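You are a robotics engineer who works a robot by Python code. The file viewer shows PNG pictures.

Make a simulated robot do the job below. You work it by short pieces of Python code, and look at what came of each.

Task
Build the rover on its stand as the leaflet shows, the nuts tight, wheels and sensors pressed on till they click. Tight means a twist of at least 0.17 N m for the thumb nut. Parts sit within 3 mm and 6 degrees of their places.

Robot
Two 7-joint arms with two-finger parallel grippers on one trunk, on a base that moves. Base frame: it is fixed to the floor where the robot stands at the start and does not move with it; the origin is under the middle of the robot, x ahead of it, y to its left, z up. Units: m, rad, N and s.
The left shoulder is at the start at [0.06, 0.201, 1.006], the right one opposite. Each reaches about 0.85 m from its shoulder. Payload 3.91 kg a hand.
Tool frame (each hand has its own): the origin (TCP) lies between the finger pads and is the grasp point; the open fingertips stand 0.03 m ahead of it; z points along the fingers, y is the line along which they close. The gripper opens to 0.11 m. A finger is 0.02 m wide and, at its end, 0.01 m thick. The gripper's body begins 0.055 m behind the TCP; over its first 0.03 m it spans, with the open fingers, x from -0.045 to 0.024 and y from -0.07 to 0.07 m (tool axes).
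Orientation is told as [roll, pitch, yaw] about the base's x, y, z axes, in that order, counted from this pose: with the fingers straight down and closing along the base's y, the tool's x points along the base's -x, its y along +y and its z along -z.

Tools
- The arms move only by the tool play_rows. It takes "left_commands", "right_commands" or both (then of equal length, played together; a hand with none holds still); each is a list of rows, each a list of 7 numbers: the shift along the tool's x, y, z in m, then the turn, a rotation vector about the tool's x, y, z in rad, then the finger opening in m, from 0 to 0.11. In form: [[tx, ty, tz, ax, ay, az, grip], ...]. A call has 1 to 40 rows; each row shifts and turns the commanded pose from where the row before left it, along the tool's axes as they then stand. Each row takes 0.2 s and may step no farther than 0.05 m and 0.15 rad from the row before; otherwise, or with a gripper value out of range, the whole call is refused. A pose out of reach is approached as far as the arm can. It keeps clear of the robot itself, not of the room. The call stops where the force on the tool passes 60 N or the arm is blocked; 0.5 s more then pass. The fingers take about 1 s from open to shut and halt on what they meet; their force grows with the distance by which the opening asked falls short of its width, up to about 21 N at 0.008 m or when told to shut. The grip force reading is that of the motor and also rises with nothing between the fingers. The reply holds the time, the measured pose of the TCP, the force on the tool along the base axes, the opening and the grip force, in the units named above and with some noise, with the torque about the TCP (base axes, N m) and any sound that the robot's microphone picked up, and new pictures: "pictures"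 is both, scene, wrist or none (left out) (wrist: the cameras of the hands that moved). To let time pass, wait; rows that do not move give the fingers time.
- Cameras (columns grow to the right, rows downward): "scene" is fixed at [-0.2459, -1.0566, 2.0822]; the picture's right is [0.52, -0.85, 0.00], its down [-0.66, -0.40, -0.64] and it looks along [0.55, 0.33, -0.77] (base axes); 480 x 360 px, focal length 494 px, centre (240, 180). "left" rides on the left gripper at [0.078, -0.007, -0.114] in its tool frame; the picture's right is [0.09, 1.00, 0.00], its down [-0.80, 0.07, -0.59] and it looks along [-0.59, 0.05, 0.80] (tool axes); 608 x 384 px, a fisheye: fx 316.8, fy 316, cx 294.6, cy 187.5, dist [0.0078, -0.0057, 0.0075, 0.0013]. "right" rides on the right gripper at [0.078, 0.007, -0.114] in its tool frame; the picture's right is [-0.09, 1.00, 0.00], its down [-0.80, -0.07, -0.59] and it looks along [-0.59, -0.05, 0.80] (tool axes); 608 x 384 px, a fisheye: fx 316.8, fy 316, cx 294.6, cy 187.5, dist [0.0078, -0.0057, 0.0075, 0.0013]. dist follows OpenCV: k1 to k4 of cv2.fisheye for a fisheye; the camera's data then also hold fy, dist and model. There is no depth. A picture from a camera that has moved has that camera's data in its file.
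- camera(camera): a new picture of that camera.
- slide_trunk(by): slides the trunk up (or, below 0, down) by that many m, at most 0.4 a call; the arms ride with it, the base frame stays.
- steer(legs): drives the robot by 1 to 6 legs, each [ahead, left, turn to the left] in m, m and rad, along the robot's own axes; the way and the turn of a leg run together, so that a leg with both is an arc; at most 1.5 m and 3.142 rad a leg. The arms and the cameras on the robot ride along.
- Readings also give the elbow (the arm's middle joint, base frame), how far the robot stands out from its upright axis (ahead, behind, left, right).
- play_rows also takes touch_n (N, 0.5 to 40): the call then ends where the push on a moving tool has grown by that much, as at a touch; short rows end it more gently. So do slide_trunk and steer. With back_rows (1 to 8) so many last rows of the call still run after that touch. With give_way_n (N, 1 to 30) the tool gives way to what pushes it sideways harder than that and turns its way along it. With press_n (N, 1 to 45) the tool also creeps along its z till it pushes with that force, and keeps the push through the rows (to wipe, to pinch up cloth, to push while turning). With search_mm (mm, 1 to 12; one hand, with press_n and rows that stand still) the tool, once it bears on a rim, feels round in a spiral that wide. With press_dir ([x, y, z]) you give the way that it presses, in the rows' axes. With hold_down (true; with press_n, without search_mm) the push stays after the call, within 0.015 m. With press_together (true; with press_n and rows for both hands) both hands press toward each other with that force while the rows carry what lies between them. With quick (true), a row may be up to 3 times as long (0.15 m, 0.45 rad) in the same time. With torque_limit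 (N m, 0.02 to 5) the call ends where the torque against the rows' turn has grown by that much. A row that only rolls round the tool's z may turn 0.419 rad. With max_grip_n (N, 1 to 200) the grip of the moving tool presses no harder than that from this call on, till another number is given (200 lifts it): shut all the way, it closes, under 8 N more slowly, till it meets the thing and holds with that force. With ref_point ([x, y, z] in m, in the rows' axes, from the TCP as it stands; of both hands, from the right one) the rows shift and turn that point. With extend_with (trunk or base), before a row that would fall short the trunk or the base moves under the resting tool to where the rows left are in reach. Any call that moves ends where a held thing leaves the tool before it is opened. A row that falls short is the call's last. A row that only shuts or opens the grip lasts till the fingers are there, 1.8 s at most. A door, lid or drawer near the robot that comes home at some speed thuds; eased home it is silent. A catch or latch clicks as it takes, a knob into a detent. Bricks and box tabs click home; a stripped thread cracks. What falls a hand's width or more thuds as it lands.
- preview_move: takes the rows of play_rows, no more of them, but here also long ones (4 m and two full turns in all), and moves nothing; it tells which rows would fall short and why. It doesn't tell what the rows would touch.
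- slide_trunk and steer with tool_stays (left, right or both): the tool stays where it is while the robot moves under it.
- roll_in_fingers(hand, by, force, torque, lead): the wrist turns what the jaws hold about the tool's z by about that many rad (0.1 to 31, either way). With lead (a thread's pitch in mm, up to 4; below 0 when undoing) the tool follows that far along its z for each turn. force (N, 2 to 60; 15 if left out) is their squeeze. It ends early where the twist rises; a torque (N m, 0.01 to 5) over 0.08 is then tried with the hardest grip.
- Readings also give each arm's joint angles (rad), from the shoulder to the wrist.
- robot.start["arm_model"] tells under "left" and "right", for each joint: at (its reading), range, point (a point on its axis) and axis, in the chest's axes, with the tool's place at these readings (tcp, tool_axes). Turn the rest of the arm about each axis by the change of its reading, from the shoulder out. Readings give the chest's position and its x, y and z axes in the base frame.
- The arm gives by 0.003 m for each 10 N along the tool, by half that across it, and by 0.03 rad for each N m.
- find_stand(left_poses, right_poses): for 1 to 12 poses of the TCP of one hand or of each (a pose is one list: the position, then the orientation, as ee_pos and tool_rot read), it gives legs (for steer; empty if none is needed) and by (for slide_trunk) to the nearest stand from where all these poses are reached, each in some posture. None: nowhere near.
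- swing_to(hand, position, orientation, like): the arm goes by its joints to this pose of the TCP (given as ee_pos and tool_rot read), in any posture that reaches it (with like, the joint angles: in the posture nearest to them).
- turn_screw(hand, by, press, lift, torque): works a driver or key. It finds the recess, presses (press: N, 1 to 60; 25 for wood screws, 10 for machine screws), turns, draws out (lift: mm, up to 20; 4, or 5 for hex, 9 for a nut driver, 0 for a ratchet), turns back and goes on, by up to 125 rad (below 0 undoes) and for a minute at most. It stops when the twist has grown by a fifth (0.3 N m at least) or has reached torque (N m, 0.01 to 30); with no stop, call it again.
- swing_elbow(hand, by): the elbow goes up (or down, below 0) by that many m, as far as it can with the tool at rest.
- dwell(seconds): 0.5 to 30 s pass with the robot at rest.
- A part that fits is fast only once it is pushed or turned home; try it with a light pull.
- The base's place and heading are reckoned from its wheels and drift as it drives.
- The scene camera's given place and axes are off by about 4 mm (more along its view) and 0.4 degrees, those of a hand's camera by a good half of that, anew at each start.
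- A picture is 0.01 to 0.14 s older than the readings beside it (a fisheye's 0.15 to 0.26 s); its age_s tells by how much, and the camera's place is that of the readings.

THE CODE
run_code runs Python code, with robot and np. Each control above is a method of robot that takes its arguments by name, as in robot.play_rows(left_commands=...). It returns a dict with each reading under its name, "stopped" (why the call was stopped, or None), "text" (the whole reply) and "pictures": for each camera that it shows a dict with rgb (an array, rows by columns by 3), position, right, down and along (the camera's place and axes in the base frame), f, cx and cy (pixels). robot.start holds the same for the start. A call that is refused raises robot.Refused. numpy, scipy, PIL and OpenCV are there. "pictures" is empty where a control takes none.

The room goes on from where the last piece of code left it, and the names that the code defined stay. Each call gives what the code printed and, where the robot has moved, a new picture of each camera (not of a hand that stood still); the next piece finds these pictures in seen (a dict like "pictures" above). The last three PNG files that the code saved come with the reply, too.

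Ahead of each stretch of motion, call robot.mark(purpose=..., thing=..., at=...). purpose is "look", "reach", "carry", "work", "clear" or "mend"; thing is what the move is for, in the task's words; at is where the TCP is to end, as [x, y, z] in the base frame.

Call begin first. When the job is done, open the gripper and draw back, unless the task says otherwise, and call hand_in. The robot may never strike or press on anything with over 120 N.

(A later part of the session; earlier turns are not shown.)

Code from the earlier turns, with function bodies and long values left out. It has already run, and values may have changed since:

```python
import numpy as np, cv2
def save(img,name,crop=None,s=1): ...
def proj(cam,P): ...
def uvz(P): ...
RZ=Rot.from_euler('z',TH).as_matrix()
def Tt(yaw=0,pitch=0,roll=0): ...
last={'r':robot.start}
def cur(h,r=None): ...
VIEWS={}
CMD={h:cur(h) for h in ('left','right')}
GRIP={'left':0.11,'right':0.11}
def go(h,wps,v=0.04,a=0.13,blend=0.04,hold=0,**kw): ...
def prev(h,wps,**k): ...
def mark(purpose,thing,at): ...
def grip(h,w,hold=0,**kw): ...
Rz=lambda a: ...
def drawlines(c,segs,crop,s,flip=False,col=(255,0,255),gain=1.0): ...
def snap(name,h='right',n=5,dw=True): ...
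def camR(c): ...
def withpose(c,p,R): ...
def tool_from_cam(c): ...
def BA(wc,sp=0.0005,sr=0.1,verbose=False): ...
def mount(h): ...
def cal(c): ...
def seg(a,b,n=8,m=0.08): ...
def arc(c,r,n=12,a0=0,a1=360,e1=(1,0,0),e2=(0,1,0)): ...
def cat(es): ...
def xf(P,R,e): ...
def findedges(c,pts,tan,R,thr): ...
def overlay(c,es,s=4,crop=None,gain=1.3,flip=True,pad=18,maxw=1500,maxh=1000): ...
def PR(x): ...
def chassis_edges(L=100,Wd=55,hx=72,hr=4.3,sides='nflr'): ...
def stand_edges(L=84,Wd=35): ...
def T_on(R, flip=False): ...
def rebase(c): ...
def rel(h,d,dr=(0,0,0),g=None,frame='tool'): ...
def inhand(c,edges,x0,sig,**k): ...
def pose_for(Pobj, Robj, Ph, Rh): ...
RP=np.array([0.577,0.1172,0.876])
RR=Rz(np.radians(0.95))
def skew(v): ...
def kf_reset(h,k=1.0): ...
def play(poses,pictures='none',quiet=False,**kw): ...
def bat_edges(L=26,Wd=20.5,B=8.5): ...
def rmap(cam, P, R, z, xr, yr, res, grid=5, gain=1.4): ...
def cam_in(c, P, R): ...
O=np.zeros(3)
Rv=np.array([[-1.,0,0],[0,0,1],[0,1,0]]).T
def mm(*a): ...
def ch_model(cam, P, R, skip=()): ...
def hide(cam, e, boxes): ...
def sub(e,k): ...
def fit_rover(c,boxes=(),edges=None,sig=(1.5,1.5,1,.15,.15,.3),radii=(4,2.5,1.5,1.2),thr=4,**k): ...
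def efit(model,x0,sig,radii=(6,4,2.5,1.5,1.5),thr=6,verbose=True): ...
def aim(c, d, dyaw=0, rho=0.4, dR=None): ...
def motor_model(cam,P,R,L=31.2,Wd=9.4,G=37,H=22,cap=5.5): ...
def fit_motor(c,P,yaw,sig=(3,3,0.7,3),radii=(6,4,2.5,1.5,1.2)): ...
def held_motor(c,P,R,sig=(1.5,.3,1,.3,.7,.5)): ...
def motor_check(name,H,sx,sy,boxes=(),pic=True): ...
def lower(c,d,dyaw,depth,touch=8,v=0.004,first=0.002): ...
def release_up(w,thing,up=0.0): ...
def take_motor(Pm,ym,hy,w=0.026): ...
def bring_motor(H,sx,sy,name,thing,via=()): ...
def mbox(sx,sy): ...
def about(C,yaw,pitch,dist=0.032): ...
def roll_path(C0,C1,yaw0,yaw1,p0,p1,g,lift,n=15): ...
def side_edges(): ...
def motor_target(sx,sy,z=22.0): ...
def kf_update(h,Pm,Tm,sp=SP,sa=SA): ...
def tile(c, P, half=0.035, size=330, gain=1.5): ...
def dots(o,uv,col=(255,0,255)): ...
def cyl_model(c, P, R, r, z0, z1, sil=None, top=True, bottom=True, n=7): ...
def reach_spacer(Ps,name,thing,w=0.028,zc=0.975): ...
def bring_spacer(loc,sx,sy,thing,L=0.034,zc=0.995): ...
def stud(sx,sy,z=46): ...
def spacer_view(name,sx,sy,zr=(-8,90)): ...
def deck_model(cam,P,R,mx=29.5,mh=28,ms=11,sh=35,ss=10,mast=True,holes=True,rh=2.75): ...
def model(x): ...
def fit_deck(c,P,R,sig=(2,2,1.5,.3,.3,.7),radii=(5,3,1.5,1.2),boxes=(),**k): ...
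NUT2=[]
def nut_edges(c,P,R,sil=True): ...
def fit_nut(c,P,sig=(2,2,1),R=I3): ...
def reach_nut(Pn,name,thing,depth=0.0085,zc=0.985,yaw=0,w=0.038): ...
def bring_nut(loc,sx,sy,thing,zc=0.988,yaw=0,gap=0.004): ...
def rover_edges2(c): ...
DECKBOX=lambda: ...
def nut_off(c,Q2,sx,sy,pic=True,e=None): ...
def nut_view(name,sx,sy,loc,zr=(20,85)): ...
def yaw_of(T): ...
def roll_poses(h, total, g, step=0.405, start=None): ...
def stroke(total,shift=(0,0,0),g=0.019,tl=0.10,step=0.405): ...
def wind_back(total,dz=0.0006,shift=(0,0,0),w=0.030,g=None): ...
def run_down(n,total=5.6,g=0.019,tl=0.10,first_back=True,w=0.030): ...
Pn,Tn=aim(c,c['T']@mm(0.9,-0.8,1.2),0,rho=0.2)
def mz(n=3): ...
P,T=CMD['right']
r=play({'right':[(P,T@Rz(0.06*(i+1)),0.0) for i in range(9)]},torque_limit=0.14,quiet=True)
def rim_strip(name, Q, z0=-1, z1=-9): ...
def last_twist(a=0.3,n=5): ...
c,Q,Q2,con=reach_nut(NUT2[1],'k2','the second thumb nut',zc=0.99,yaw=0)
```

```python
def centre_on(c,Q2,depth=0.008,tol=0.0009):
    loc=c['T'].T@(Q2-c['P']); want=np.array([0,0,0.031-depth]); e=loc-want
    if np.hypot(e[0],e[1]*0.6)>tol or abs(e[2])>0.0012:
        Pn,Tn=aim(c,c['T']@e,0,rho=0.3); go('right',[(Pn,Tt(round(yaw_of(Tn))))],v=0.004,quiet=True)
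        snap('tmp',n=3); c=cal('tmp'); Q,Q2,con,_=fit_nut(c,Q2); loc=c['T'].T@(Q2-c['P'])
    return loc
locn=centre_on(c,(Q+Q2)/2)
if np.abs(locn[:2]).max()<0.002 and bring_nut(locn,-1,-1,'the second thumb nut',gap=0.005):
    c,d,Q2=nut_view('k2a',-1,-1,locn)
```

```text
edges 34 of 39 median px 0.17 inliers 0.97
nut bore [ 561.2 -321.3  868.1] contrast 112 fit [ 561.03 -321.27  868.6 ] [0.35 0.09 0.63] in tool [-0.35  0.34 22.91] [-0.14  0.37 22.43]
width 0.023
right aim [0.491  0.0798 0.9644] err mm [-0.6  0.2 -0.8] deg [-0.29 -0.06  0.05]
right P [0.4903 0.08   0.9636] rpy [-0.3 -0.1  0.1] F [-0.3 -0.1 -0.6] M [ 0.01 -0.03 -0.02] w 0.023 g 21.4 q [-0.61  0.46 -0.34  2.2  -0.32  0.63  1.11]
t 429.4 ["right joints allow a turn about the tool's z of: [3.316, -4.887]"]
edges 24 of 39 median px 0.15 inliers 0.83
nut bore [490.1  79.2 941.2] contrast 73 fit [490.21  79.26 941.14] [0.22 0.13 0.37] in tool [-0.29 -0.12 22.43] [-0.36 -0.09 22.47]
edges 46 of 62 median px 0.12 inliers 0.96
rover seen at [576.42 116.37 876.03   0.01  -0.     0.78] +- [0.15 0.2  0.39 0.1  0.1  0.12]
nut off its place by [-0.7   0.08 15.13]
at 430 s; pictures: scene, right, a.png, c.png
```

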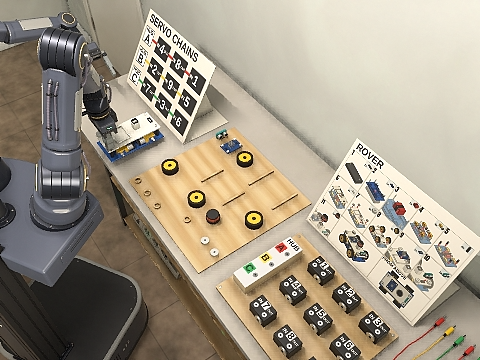

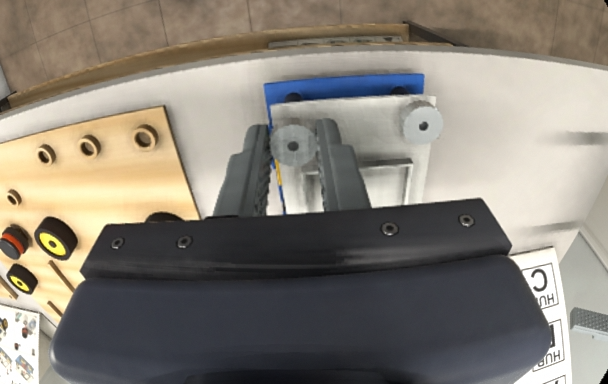

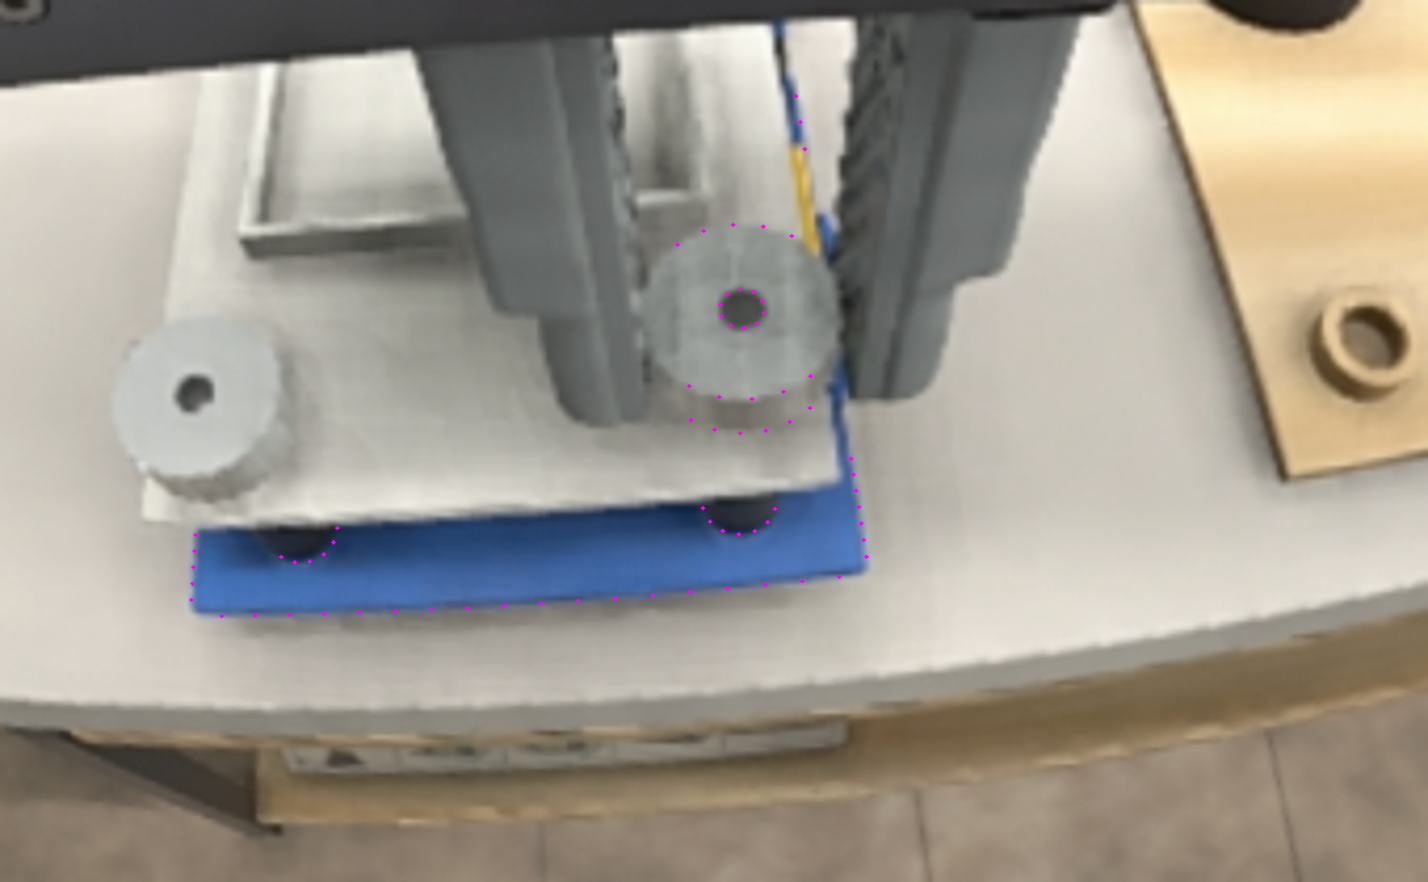

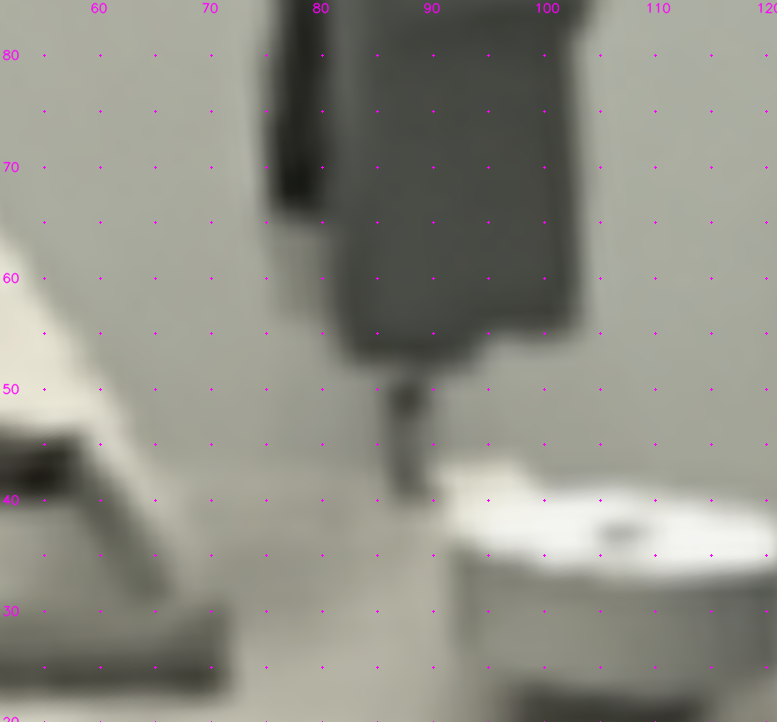

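```python
r=lower(c,np.array([-0.0006,0.0001,0]),0,0.0125,touch=4,v=0.002,first=0.001)
c,d,Q2=nut_view('k2b',-1,-1,locn)
```

```text
right aim [0.4907 0.0795 0.9512] err mm [-1.6 -0.9  3. ] deg [ 0.03 -0.02  0.03]
STOPPED: stopped in row 9 (right hand): the force on the tool changed by as much as was asked; the commanded pose now lies on the row's line, as far along as the tool got
right P [0.4892 0.0786 0.9542] rpy [-0.2 -0.1  0.1] F [-0.   0.1 -1.6] M [ 0.05  0.   -0.03] w 0.023 g 21.0 q [-0.6   0.48 -0.34  2.21 -0.32  0.6   1.11]
t 432.3 ["right joints allow a turn about the tool's z of: [3.316, -4.887]", "stopped in row 9 (right hand): the force on the tool changed by as much as was asked; the commanded pose now lies on the row's line, as far along as the tool got"]
edges 25 of 39 median px 0.2 inliers 0.8
nut bore [489.2  78.7 931.7] contrast 84 fit [489.34  78.68 931.7 ] [0.22 0.13 0.37] in tool [-0.3  -0.14 22.43] [-0.4  -0.13 22.48]
edges 44 of 62 median px 0.13 inliers 0.95
rover seen at [575.28 115.99 875.89   0.    -0.     0.99] +- [0.15 0.2  0.39 0.1  0.1  0.11]
nut off its place by [-0.57  0.19  5.81]
at 433 s; pictures: scene, right, a.png, c.png
```

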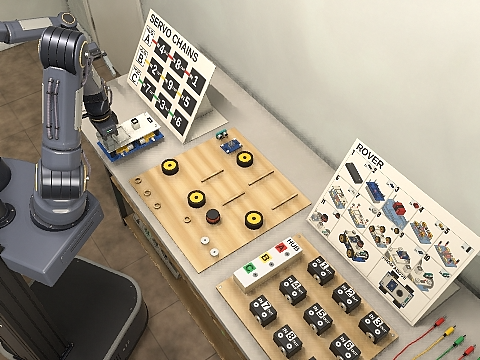

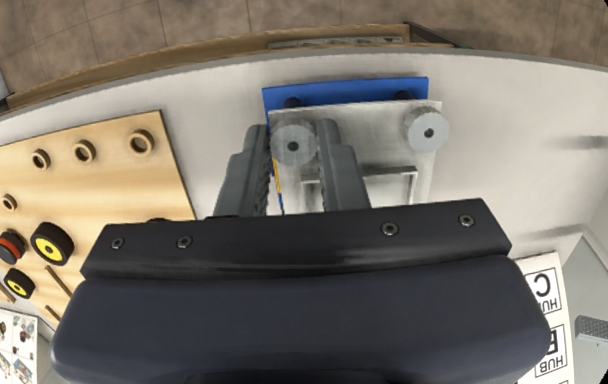

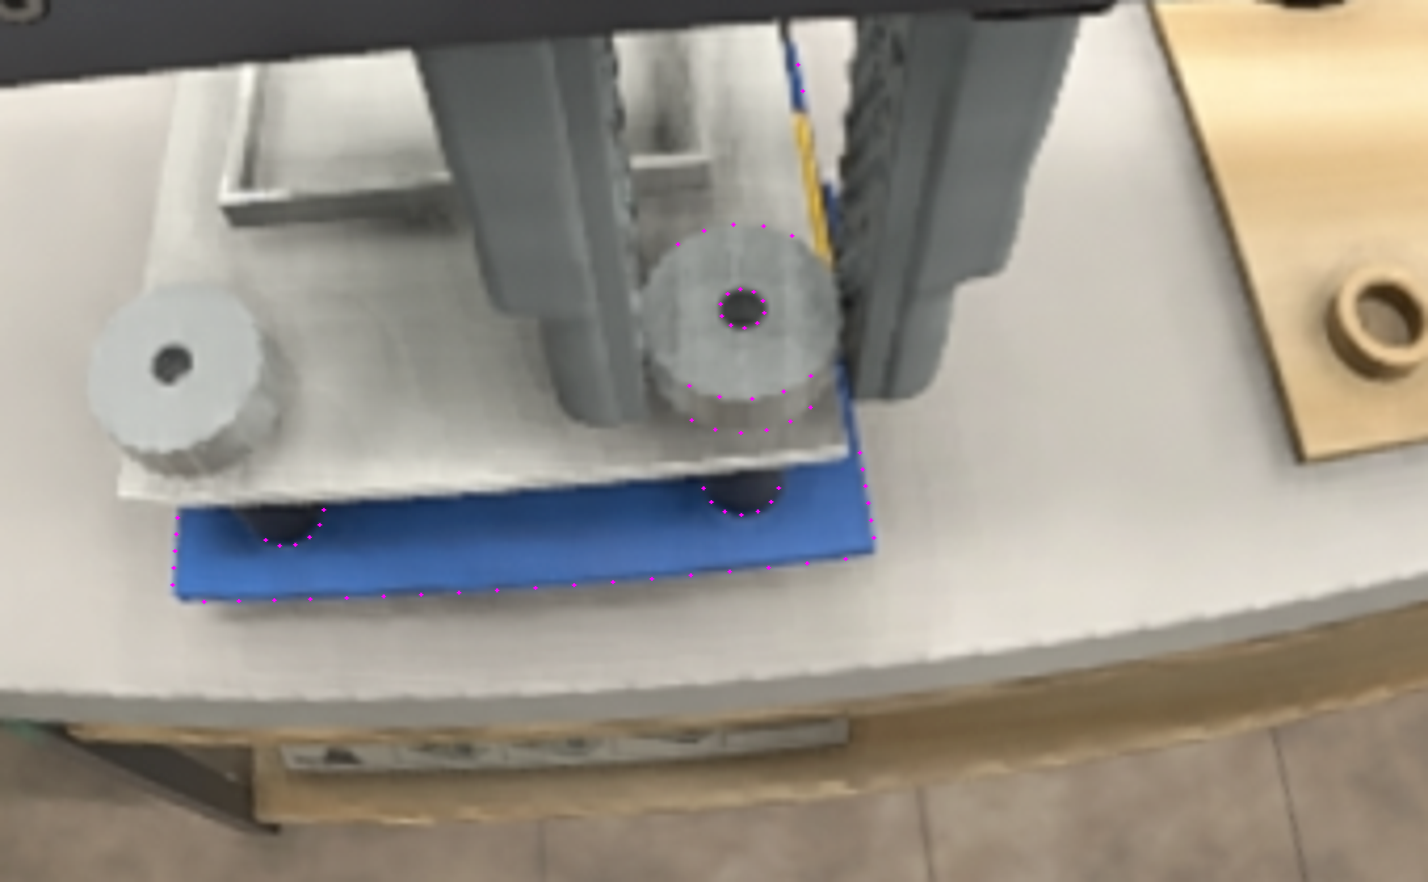

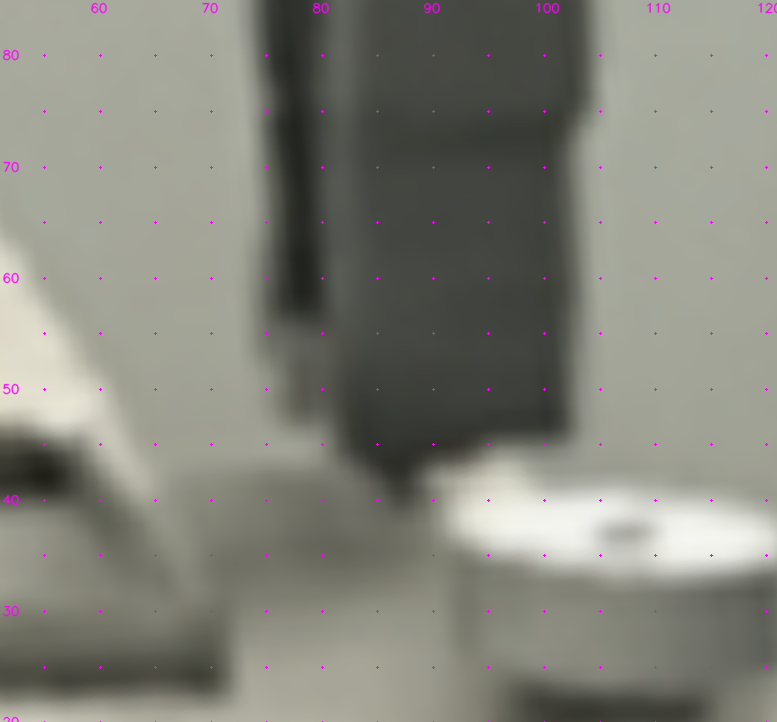

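```python
def start_nut(total,shift=(0,0,0),dz=0.0009):
    P,T=CMD['right']; P2_=P+np.array(shift)+T@np.array([0,0,dz]); T1=T@Rz(0.1)
    r=play({'right':[(P2_,T1,0.019)]+roll_poses('right',total-0.1,0.019,start=(P2_,T1))},torque_limit=0.10,quiet=True)
    P,T=cur('right'); print('first stroke: P',P,'yaw',round(yaw_of(T),1),'F',(RZ.T@np.array(r['right_wrist_force'])).round(1),'Mz',r['right_moment'][2],'q',np.round(r['right_joint angles'],2)); return r
mark('work','the second thumb nut',CMD['right'][0]-[0,0,0.003])
r=start_nut(2.1,(0.0005,0,0))
if not r['stopped']: r=run_down(6)
snap('k2c',n=3); snap('k2cl','left',n=3,dw=False); c=cal('k2c'); Q,Q2,con,e=fit_nut(c,c['P']+c['T']@mm(0,0,22.8),sig=(1,1,.8))
save(rmap(cam_in(cal('k2cl'),RP,RR),O,Rv,-36,(50,120),(20,85),0.09,gain=1.1),'c.png')
```

```text
first stroke: P [0.4915 0.08   0.954 ] yaw -120.3 F [ 1.2 -0.3  0.9] Mz 0.07 q [-1.03  0.66 -0.88  2.2   0.27  0.6   2.65]
0 P [0.4914 0.0791 0.9512] yaw -120.5 F [-0.3 -0.1  1.6] [ 1.  -0.6  0.8] Mz 0.02 w 0.0231 t 442.7
1 P [0.4918 0.0791 0.9509] yaw -120.5 F [-0.7  0.5  1.8] [-0.3  1.2  0. ] Mz -0.04 w 0.023 t 451.3
2 P [0.4911 0.0809 0.9498] yaw -120.3 F [-0.5 -0.2  1.2] [-0.1  0.1 -0.8] Mz 0.06 w 0.0233 t 460.0
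3 P [0.4904 0.0806 0.9495] yaw -120.3 F [-0.7  1.   0. ] [ 1.3  0.7 -0.1] Mz -0.02 w 0.0229 t 468.6
STOPPED stopped in row 4 (right hand): the torque grew by the amount asked; the commanded pose is now the measured one
4 P [0.4906 0.0806 0.9493] yaw 154.4 F [-0.1  1.4 -0.6] [-0.7 -0.1 -0.5] Mz -0.03 w 0.0229 t 474.9
edges 25 of 39 median px 0.17 inliers 0.96
nut bore [490.6  80.3 926.4] contrast 34 fit [490.56  80.25 926.6 ] [0.29 0.2  0.62] in tool [ 0.   -0.16 22.8 ] [-0.01 -0.13 22.62]
at 475 s; pictures: scene, right, c.png
```

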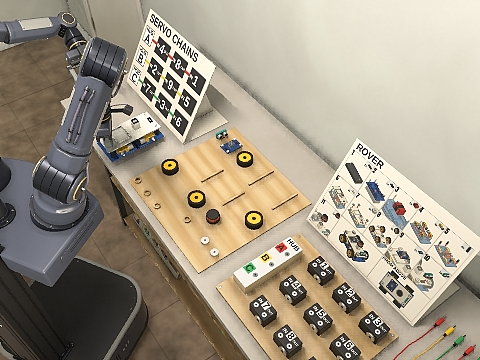

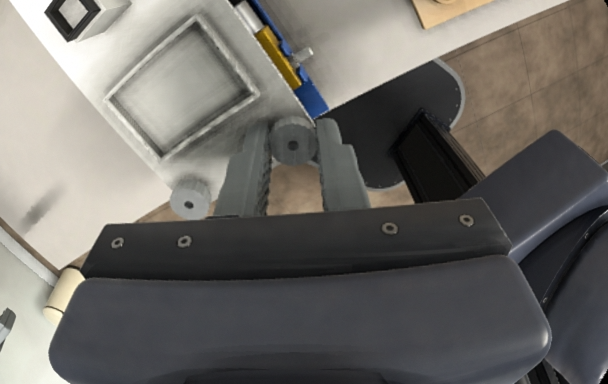

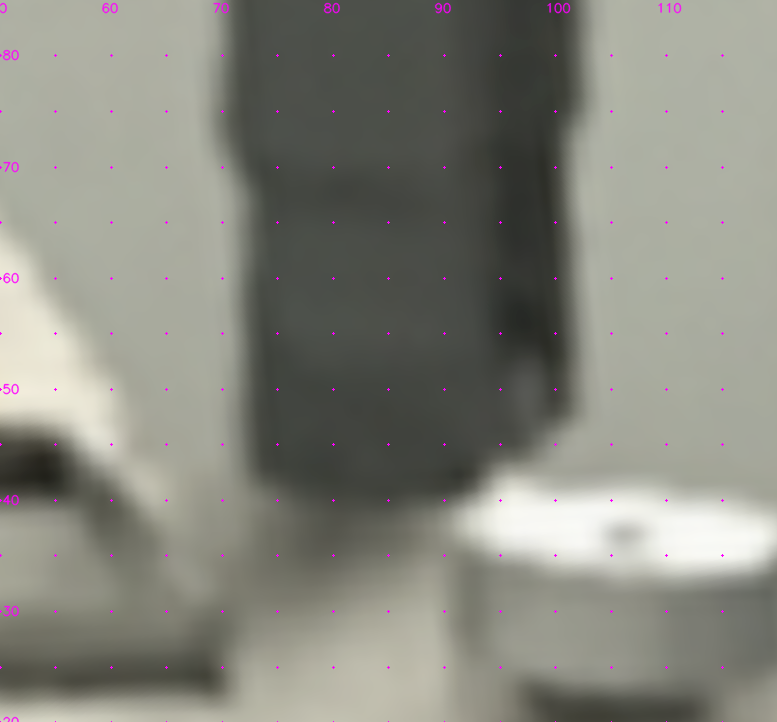

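```python
def tighten(limit=0.21,n=26,step=0.06):
    r=grip('right',0.0,quiet=True); m0=r['right_moment'][2]; y0=yaw_of(cur('right')[1])
    P,T=CMD['right']; r=play({'right':[(P,T@Rz(step*(i+1)),0.0) for i in range(n)]},torque_limit=limit,quiet=True)
    print('start Mz',m0,'turned deg',round((y0-yaw_of(cur('right')[1]))%360,1),'M',r['right_moment'],'F',r['right_wrist_force'],'stop:',r['stopped']); return r
r=tighten()
if r['stopped']: last_twist(0.6,10)
```

```text
STOPPED stopped in row 12 (right hand): the torque grew by the amount asked; the commanded pose is now the measured one
start Mz -0.01 turned deg 39.2 M [-0.04, -0.03, -0.09] F [-0.6, 1.7, 0.3] stop: stopped in row 12 (right hand): the torque grew by the amount asked; the commanded pose is now the measured one
last twist: M [0.01, -0.05, 0.07] F [-0.6, 0.3, 2.5] []
at 484 s; pictures: scene, right
```

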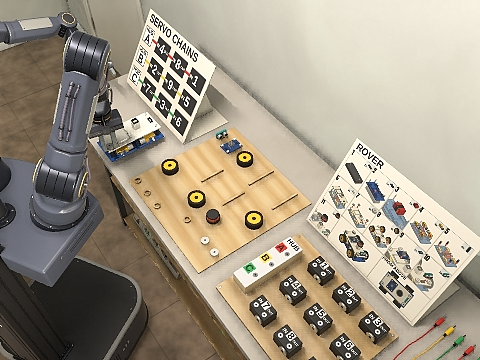

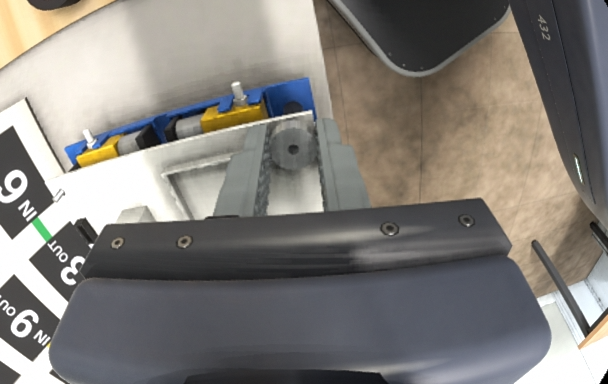

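```python
release_up(0.032,'the second thumb nut')
snap('k2d'); c=cal('k2d'); print(c['P'],CMD['right'][0],yaw_of(c['T']))
Q,Q2,con,e=fit_nut(c,stud(-1,-1,52),sig=(1,1,.8)); d=nut_off(c,Q2,-1,-1,e=e)
```

```text
[0.4915 0.0788 0.9478] [0.4906 0.079  0.9489] 80.93954705103889
edges 37 of 39 median px 0.24 inliers 0.95
nut bore [491.3  79.8 928. ] contrast 60 fit [491.36  80.13 927.82] [0.12 0.3  0.55] in tool [-1.    0.28 19.83] [-1.28  0.31 20.01]
edges 46 of 62 median px 0.15 inliers 0.98
rover seen at [577.31 117.34 876.07  -0.    -0.     0.77] +- [0.18 0.15 0.37 0.1  0.1  0.08]
nut off its place by [-0.43 -0.04  1.75]
at 485 s; pictures: scene, right, a.png
```

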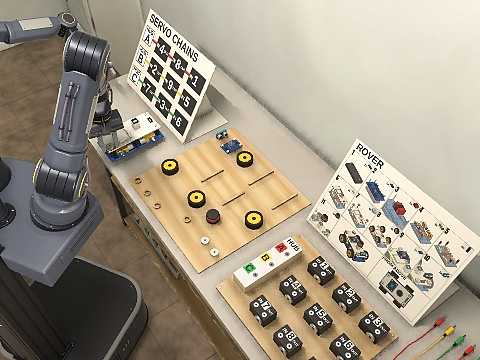

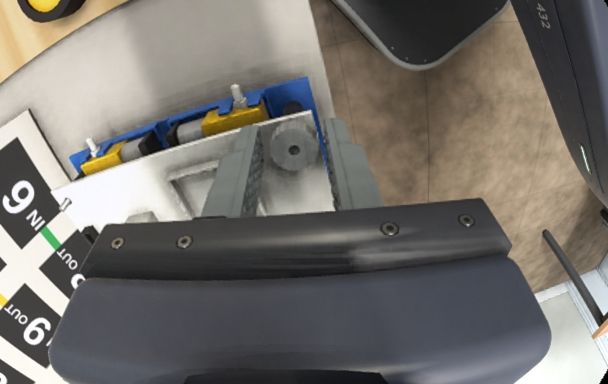

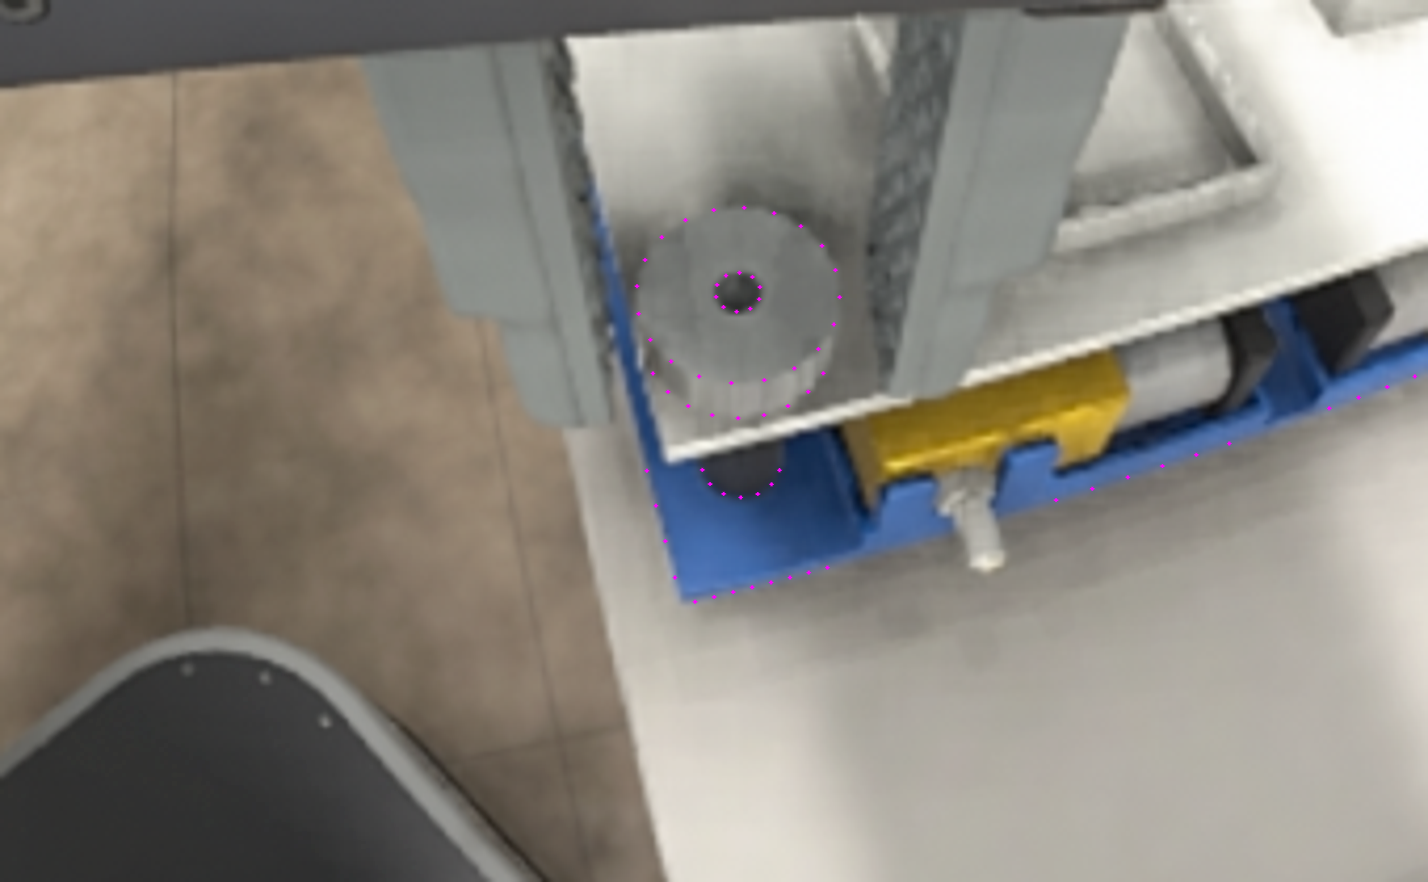

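```python
c,Q,Q2,con=reach_nut(NUT2[2],'k3','the third thumb nut',depth=0.0075,zc=0.99,yaw=30)
locn=centre_on(c,(Q+Q2)/2,0.0075)
print(locn)
def bring_nut2(loc,sx,sy,thing,yaw,zc=1.0,gap=0.0065):
    S=stud(sx,sy,49)+[-0.0003,0.0,0]; Tp=Tt(yaw); Pp=S+[0,0,gap]-Tp@np.array([loc[0],0,loc[2]+0.012]); P,T=CMD['right']
    y0=yaw_of(T); mid=np.array([(P[0]+Pp[0])/2,(P[1]+Pp[1])/2,zc])
    wps=[([P[0],P[1],zc-0.01],Tt(y0+5),0.0),(mid,Tt((y0+yaw)/2-10)),([Pp[0],Pp[1],zc],Tt(yaw-5)),(Pp,Tp)]
    prev('right',wps,v=0.036,a=0.145,blend=0.025)
    r=grip('right',0.0,quiet=True); print('width',r['right_width'])
    if not 0.021<r['right_width']<0.026: return False
    mark('carry',thing,Pp-[0,0,0.010]); go('right',wps,v=0.036,a=0.145,blend=0.025); return True
if np.abs(locn[:2]).max()<0.002 and bring_nut2(locn,1,1,'the third thumb nut',180):
    c,d,Q2=nut_view('k3a',1,1,locn)
```

```text
right aim [ 0.5609 -0.3702  0.8916] err mm [ 0.3  1.9 -0.6] deg [0.02 0.08 0.08]
right P [ 0.5612 -0.3683  0.891 ] rpy [ 0.1  0.1 30.1] F [ 0.8 -0.3 -0.4] M [-0.    0.03  0.03] w 0.0377 g 0.1 q [ 0.83  0.38 -0.51  1.96  0.17  0.51 -1.4 ]
t 489.4 ["right joints allow a turn about the tool's z of: [5.236, -2.618]"]
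edges 38 of 39 median px 0.16 inliers 0.89
nut bore [ 561.1 -370.2  868.1] contrast 83 fit [ 561.28 -370.06  867.65] [0.33 0.16 0.64] in tool [ 0.38 -1.43 22.86] [ 0.12 -1.41 23.35]
[ 0.0002 -0.0014  0.0231]
23 every row is in reach
width 0.0231
right aim [0.6618 0.1546 0.9666] err mm [ 2.5 -0.9 -1.9] deg [-0.17  0.23 -0.21]
right P [0.6643 0.1538 0.9647] rpy [  0.2  -0.2 179.8] F [-0.5 -0.1 -0.3] M [0.   0.02 0.01] w 0.0231 g 20.6 q [-0.02  0.76  0.2   1.52 -0.58  1.02 -2.09]
t 496.1 ["right joints allow a turn about the tool's z of: [6.109, -1.047]"]
edges 25 of 39 median px 0.34 inliers 0.92
nut bore [664.9 154.  942.4] contrast 20 fit [664.69 153.93 942.2 ] [0.22 0.14 0.38] in tool [ 0.83 -0.15 23.1 ] [ 0.65 -0.04 23.26]
edges 43 of 62 median px 0.31 inliers 0.86
rover seen at [576.63 117.43 875.39  -0.01   0.02   0.77] +- [0.18 0.21 0.44 0.1  0.1  0.13]
nut off its place by [ 2.51 -0.7  16.85]
at 497 s; pictures: scene, right, a.png, c.png
```

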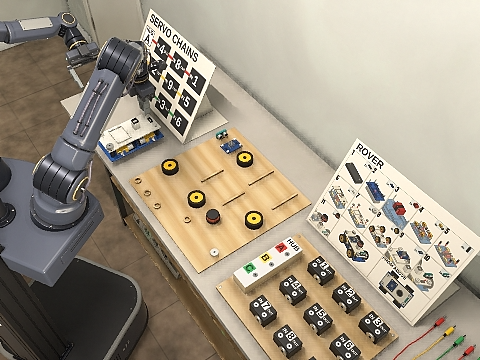

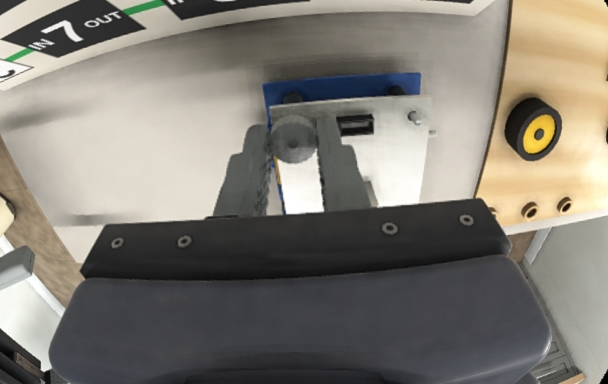

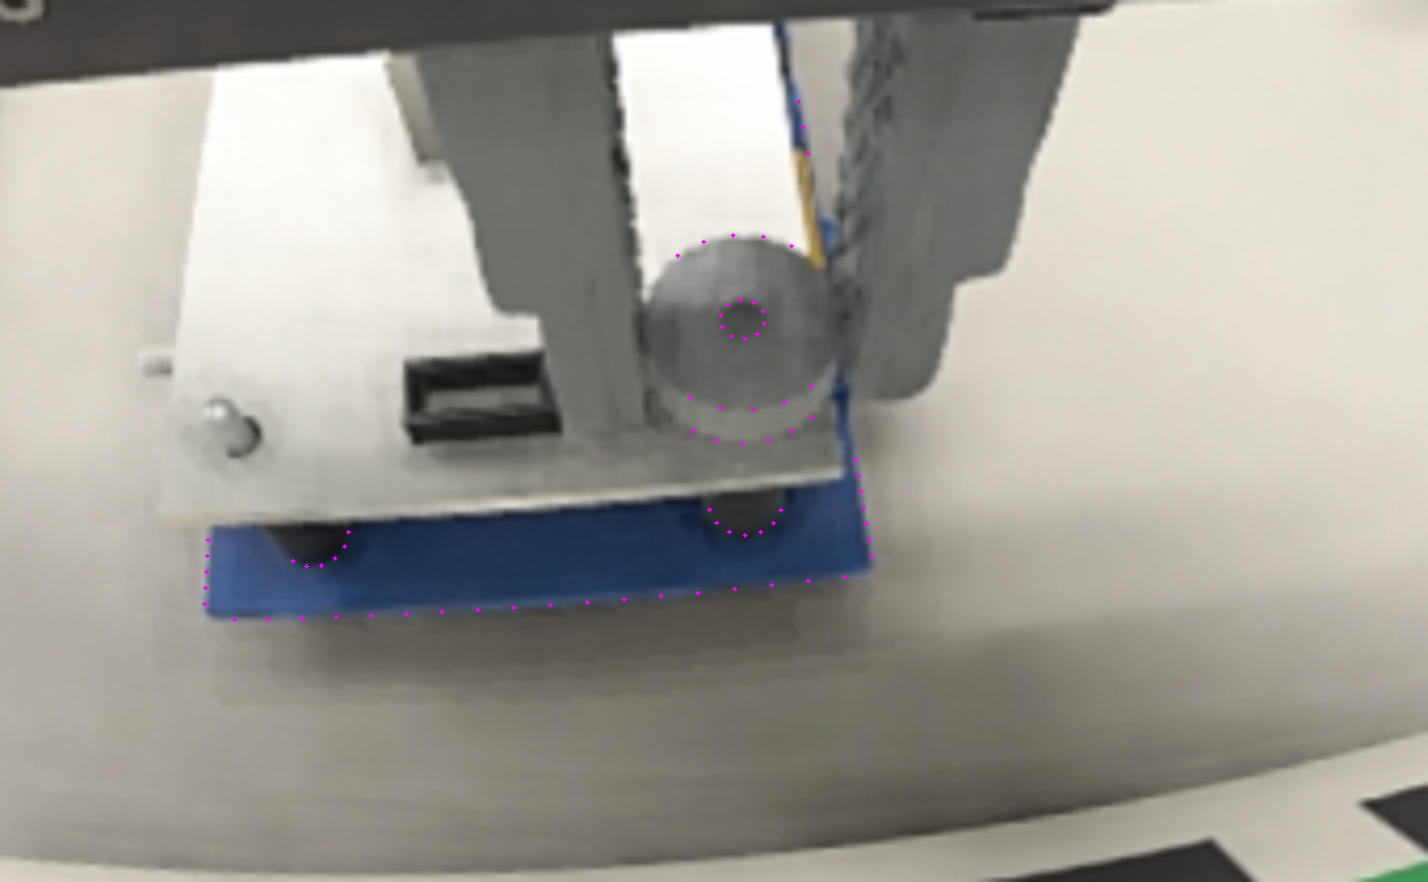

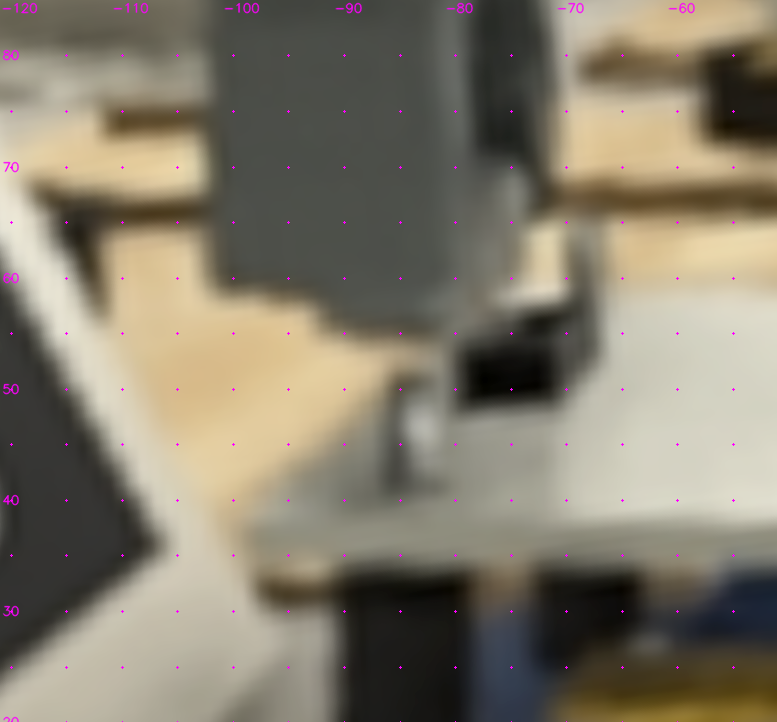

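```python
r=lower(c,np.array([0.0023,-0.0007,0]),0,0.014,touch=4,v=0.002,first=0.001)
c,d,Q2=nut_view('k3b',1,1,locn)
```

```text
right aim [0.6615 0.1547 0.9514] err mm [ 0.1 -1.4  9.3] deg [-0.03 -0.08 -0.05]
STOPPED: stopped in row 7 (right hand): the force on the tool changed by as much as was asked; the commanded pose now lies on the row's line, as far along as the tool got
right P [0.6616 0.1533 0.9607] rpy [  0.2  -0.1 179.8] F [ 0.7 -0.7 -0.2] M [ 0.01 -0.08  0.01] w 0.0231 g 21.1 q [-0.02  0.77  0.2   1.53 -0.59  1.   -2.07]
t 498.6 ["right joints allow a turn about the tool's z of: [6.109, -1.047]", "stopped in row 7 (right hand): the force on the tool changed by as much as was asked; the commanded pose now lies on the row's line, as far along as the tool got"]
edges 26 of 39 median px 0.3 inliers 0.96
nut bore [662.  154.1 937.8] contrast 28 fit [661.85 154.   937.62] [0.22 0.13 0.38] in tool [ 0.83 -0.16 23.1 ] [ 0.63 -0.1  23.29]
edges 40 of 61 median px 0.2 inliers 0.9
rover seen at [576.07 117.14 876.09  -0.01   0.     0.79] +- [0.16 0.21 0.4  0.1  0.1  0.13]
nut off its place by [ 0.27 -0.33 11.53]
at 499 s; pictures: scene, right, a.png, c.png
```

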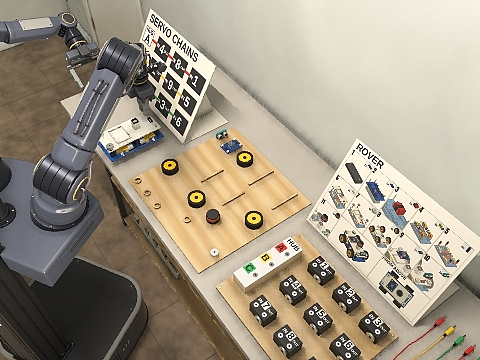

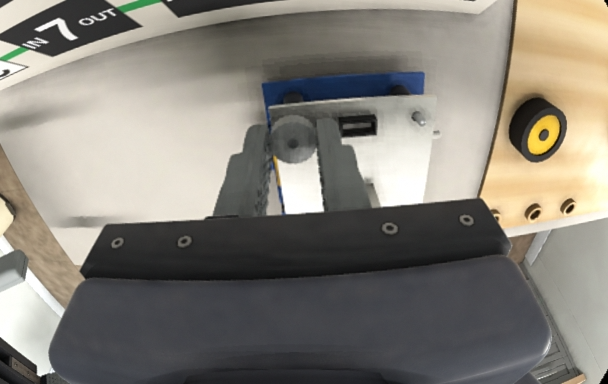

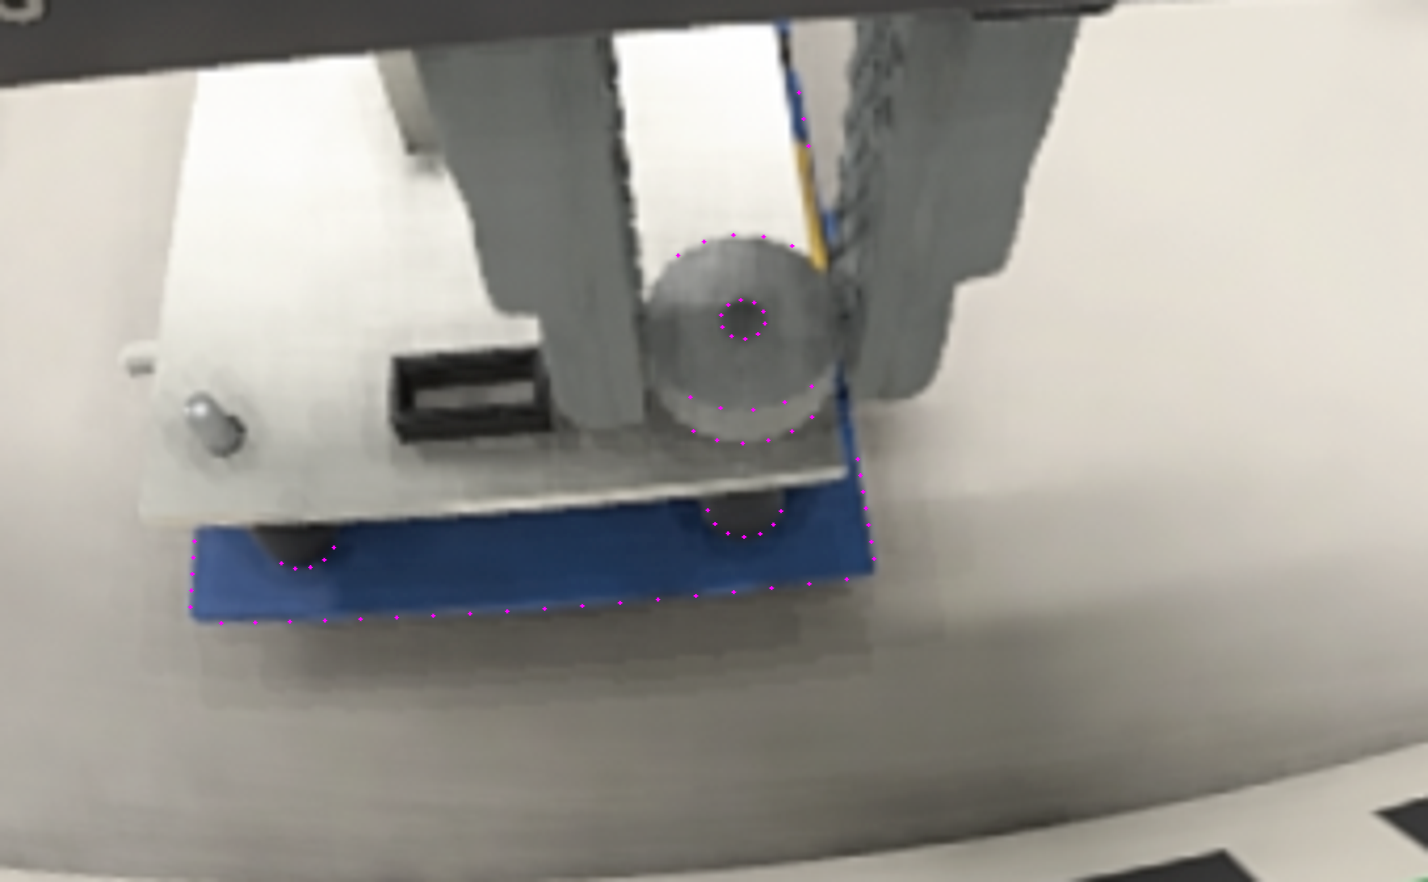

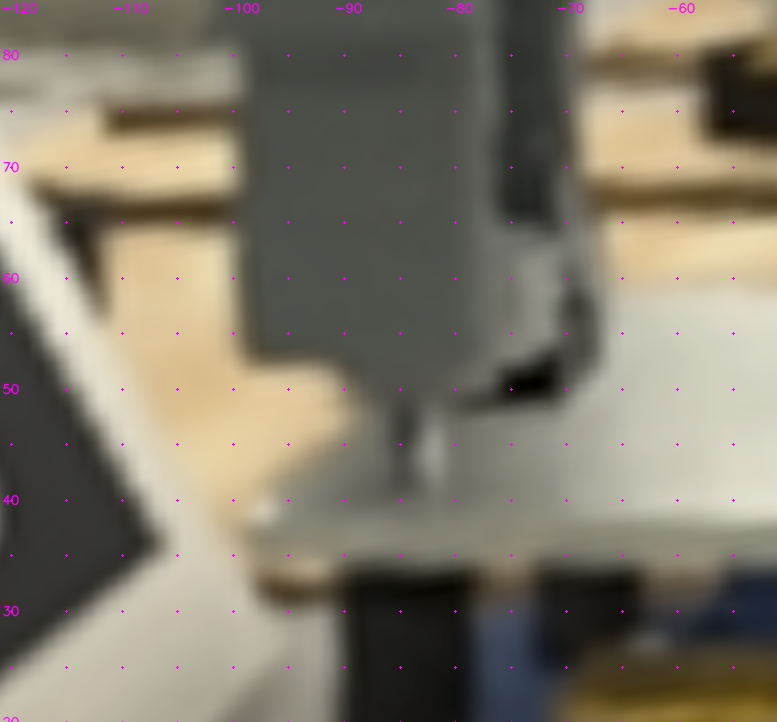

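```python
Pn,Tn=aim(c,RR@np.array([0.0001,0.0001,0]),0,rho=0.3)
r=go('right',[(Pn+[0,0,-0.0085],Tn)],v=0.0015,touch_n=6)
c,d,Q2=nut_view('k3c',1,1,locn)
```

```text
right aim [0.6614 0.1543 0.9523] err mm [-0.3 -0.4  2.9] deg [ 0.08  0.09 -0.  ]
STOPPED: stopped in row 8 (right hand): the force on the tool changed by as much as was asked; the commanded pose now lies on the row's line, as far along as the tool got
right P [0.6611 0.1539 0.9552] rpy [  0.1  -0.2 179.8] F [1.4 0.  0.2] M [ 0.05 -0.02 -0.01] w 0.0231 g 21.0 q [-0.01  0.78  0.2   1.53 -0.59  0.99 -2.07]
t 501.3 ["right joints allow a turn about the tool's z of: [6.109, -1.047]", "stopped in row 8 (right hand): the force on the tool changed by as much as was asked; the commanded pose now lies on the row's line, as far along as the tool got"]
edges 26 of 39 median px 0.29 inliers 0.96
nut bore [661.9 153.9 931.9] contrast 33 fit [661.58 153.79 931.69] [0.22 0.14 0.37] in tool [ 0.98 -0.12 23.1 ] [ 0.67 -0.   23.26]
edges 45 of 62 median px 0.27 inliers 0.82
rover seen at [575.28 116.96 875.39  -0.01   0.02   0.8 ] +- [0.17 0.21 0.4  0.1  0.1  0.13]
nut off its place by [ 0.79 -0.39  6.33]
at 502 s; pictures: scene, right, a.png, c.png
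```

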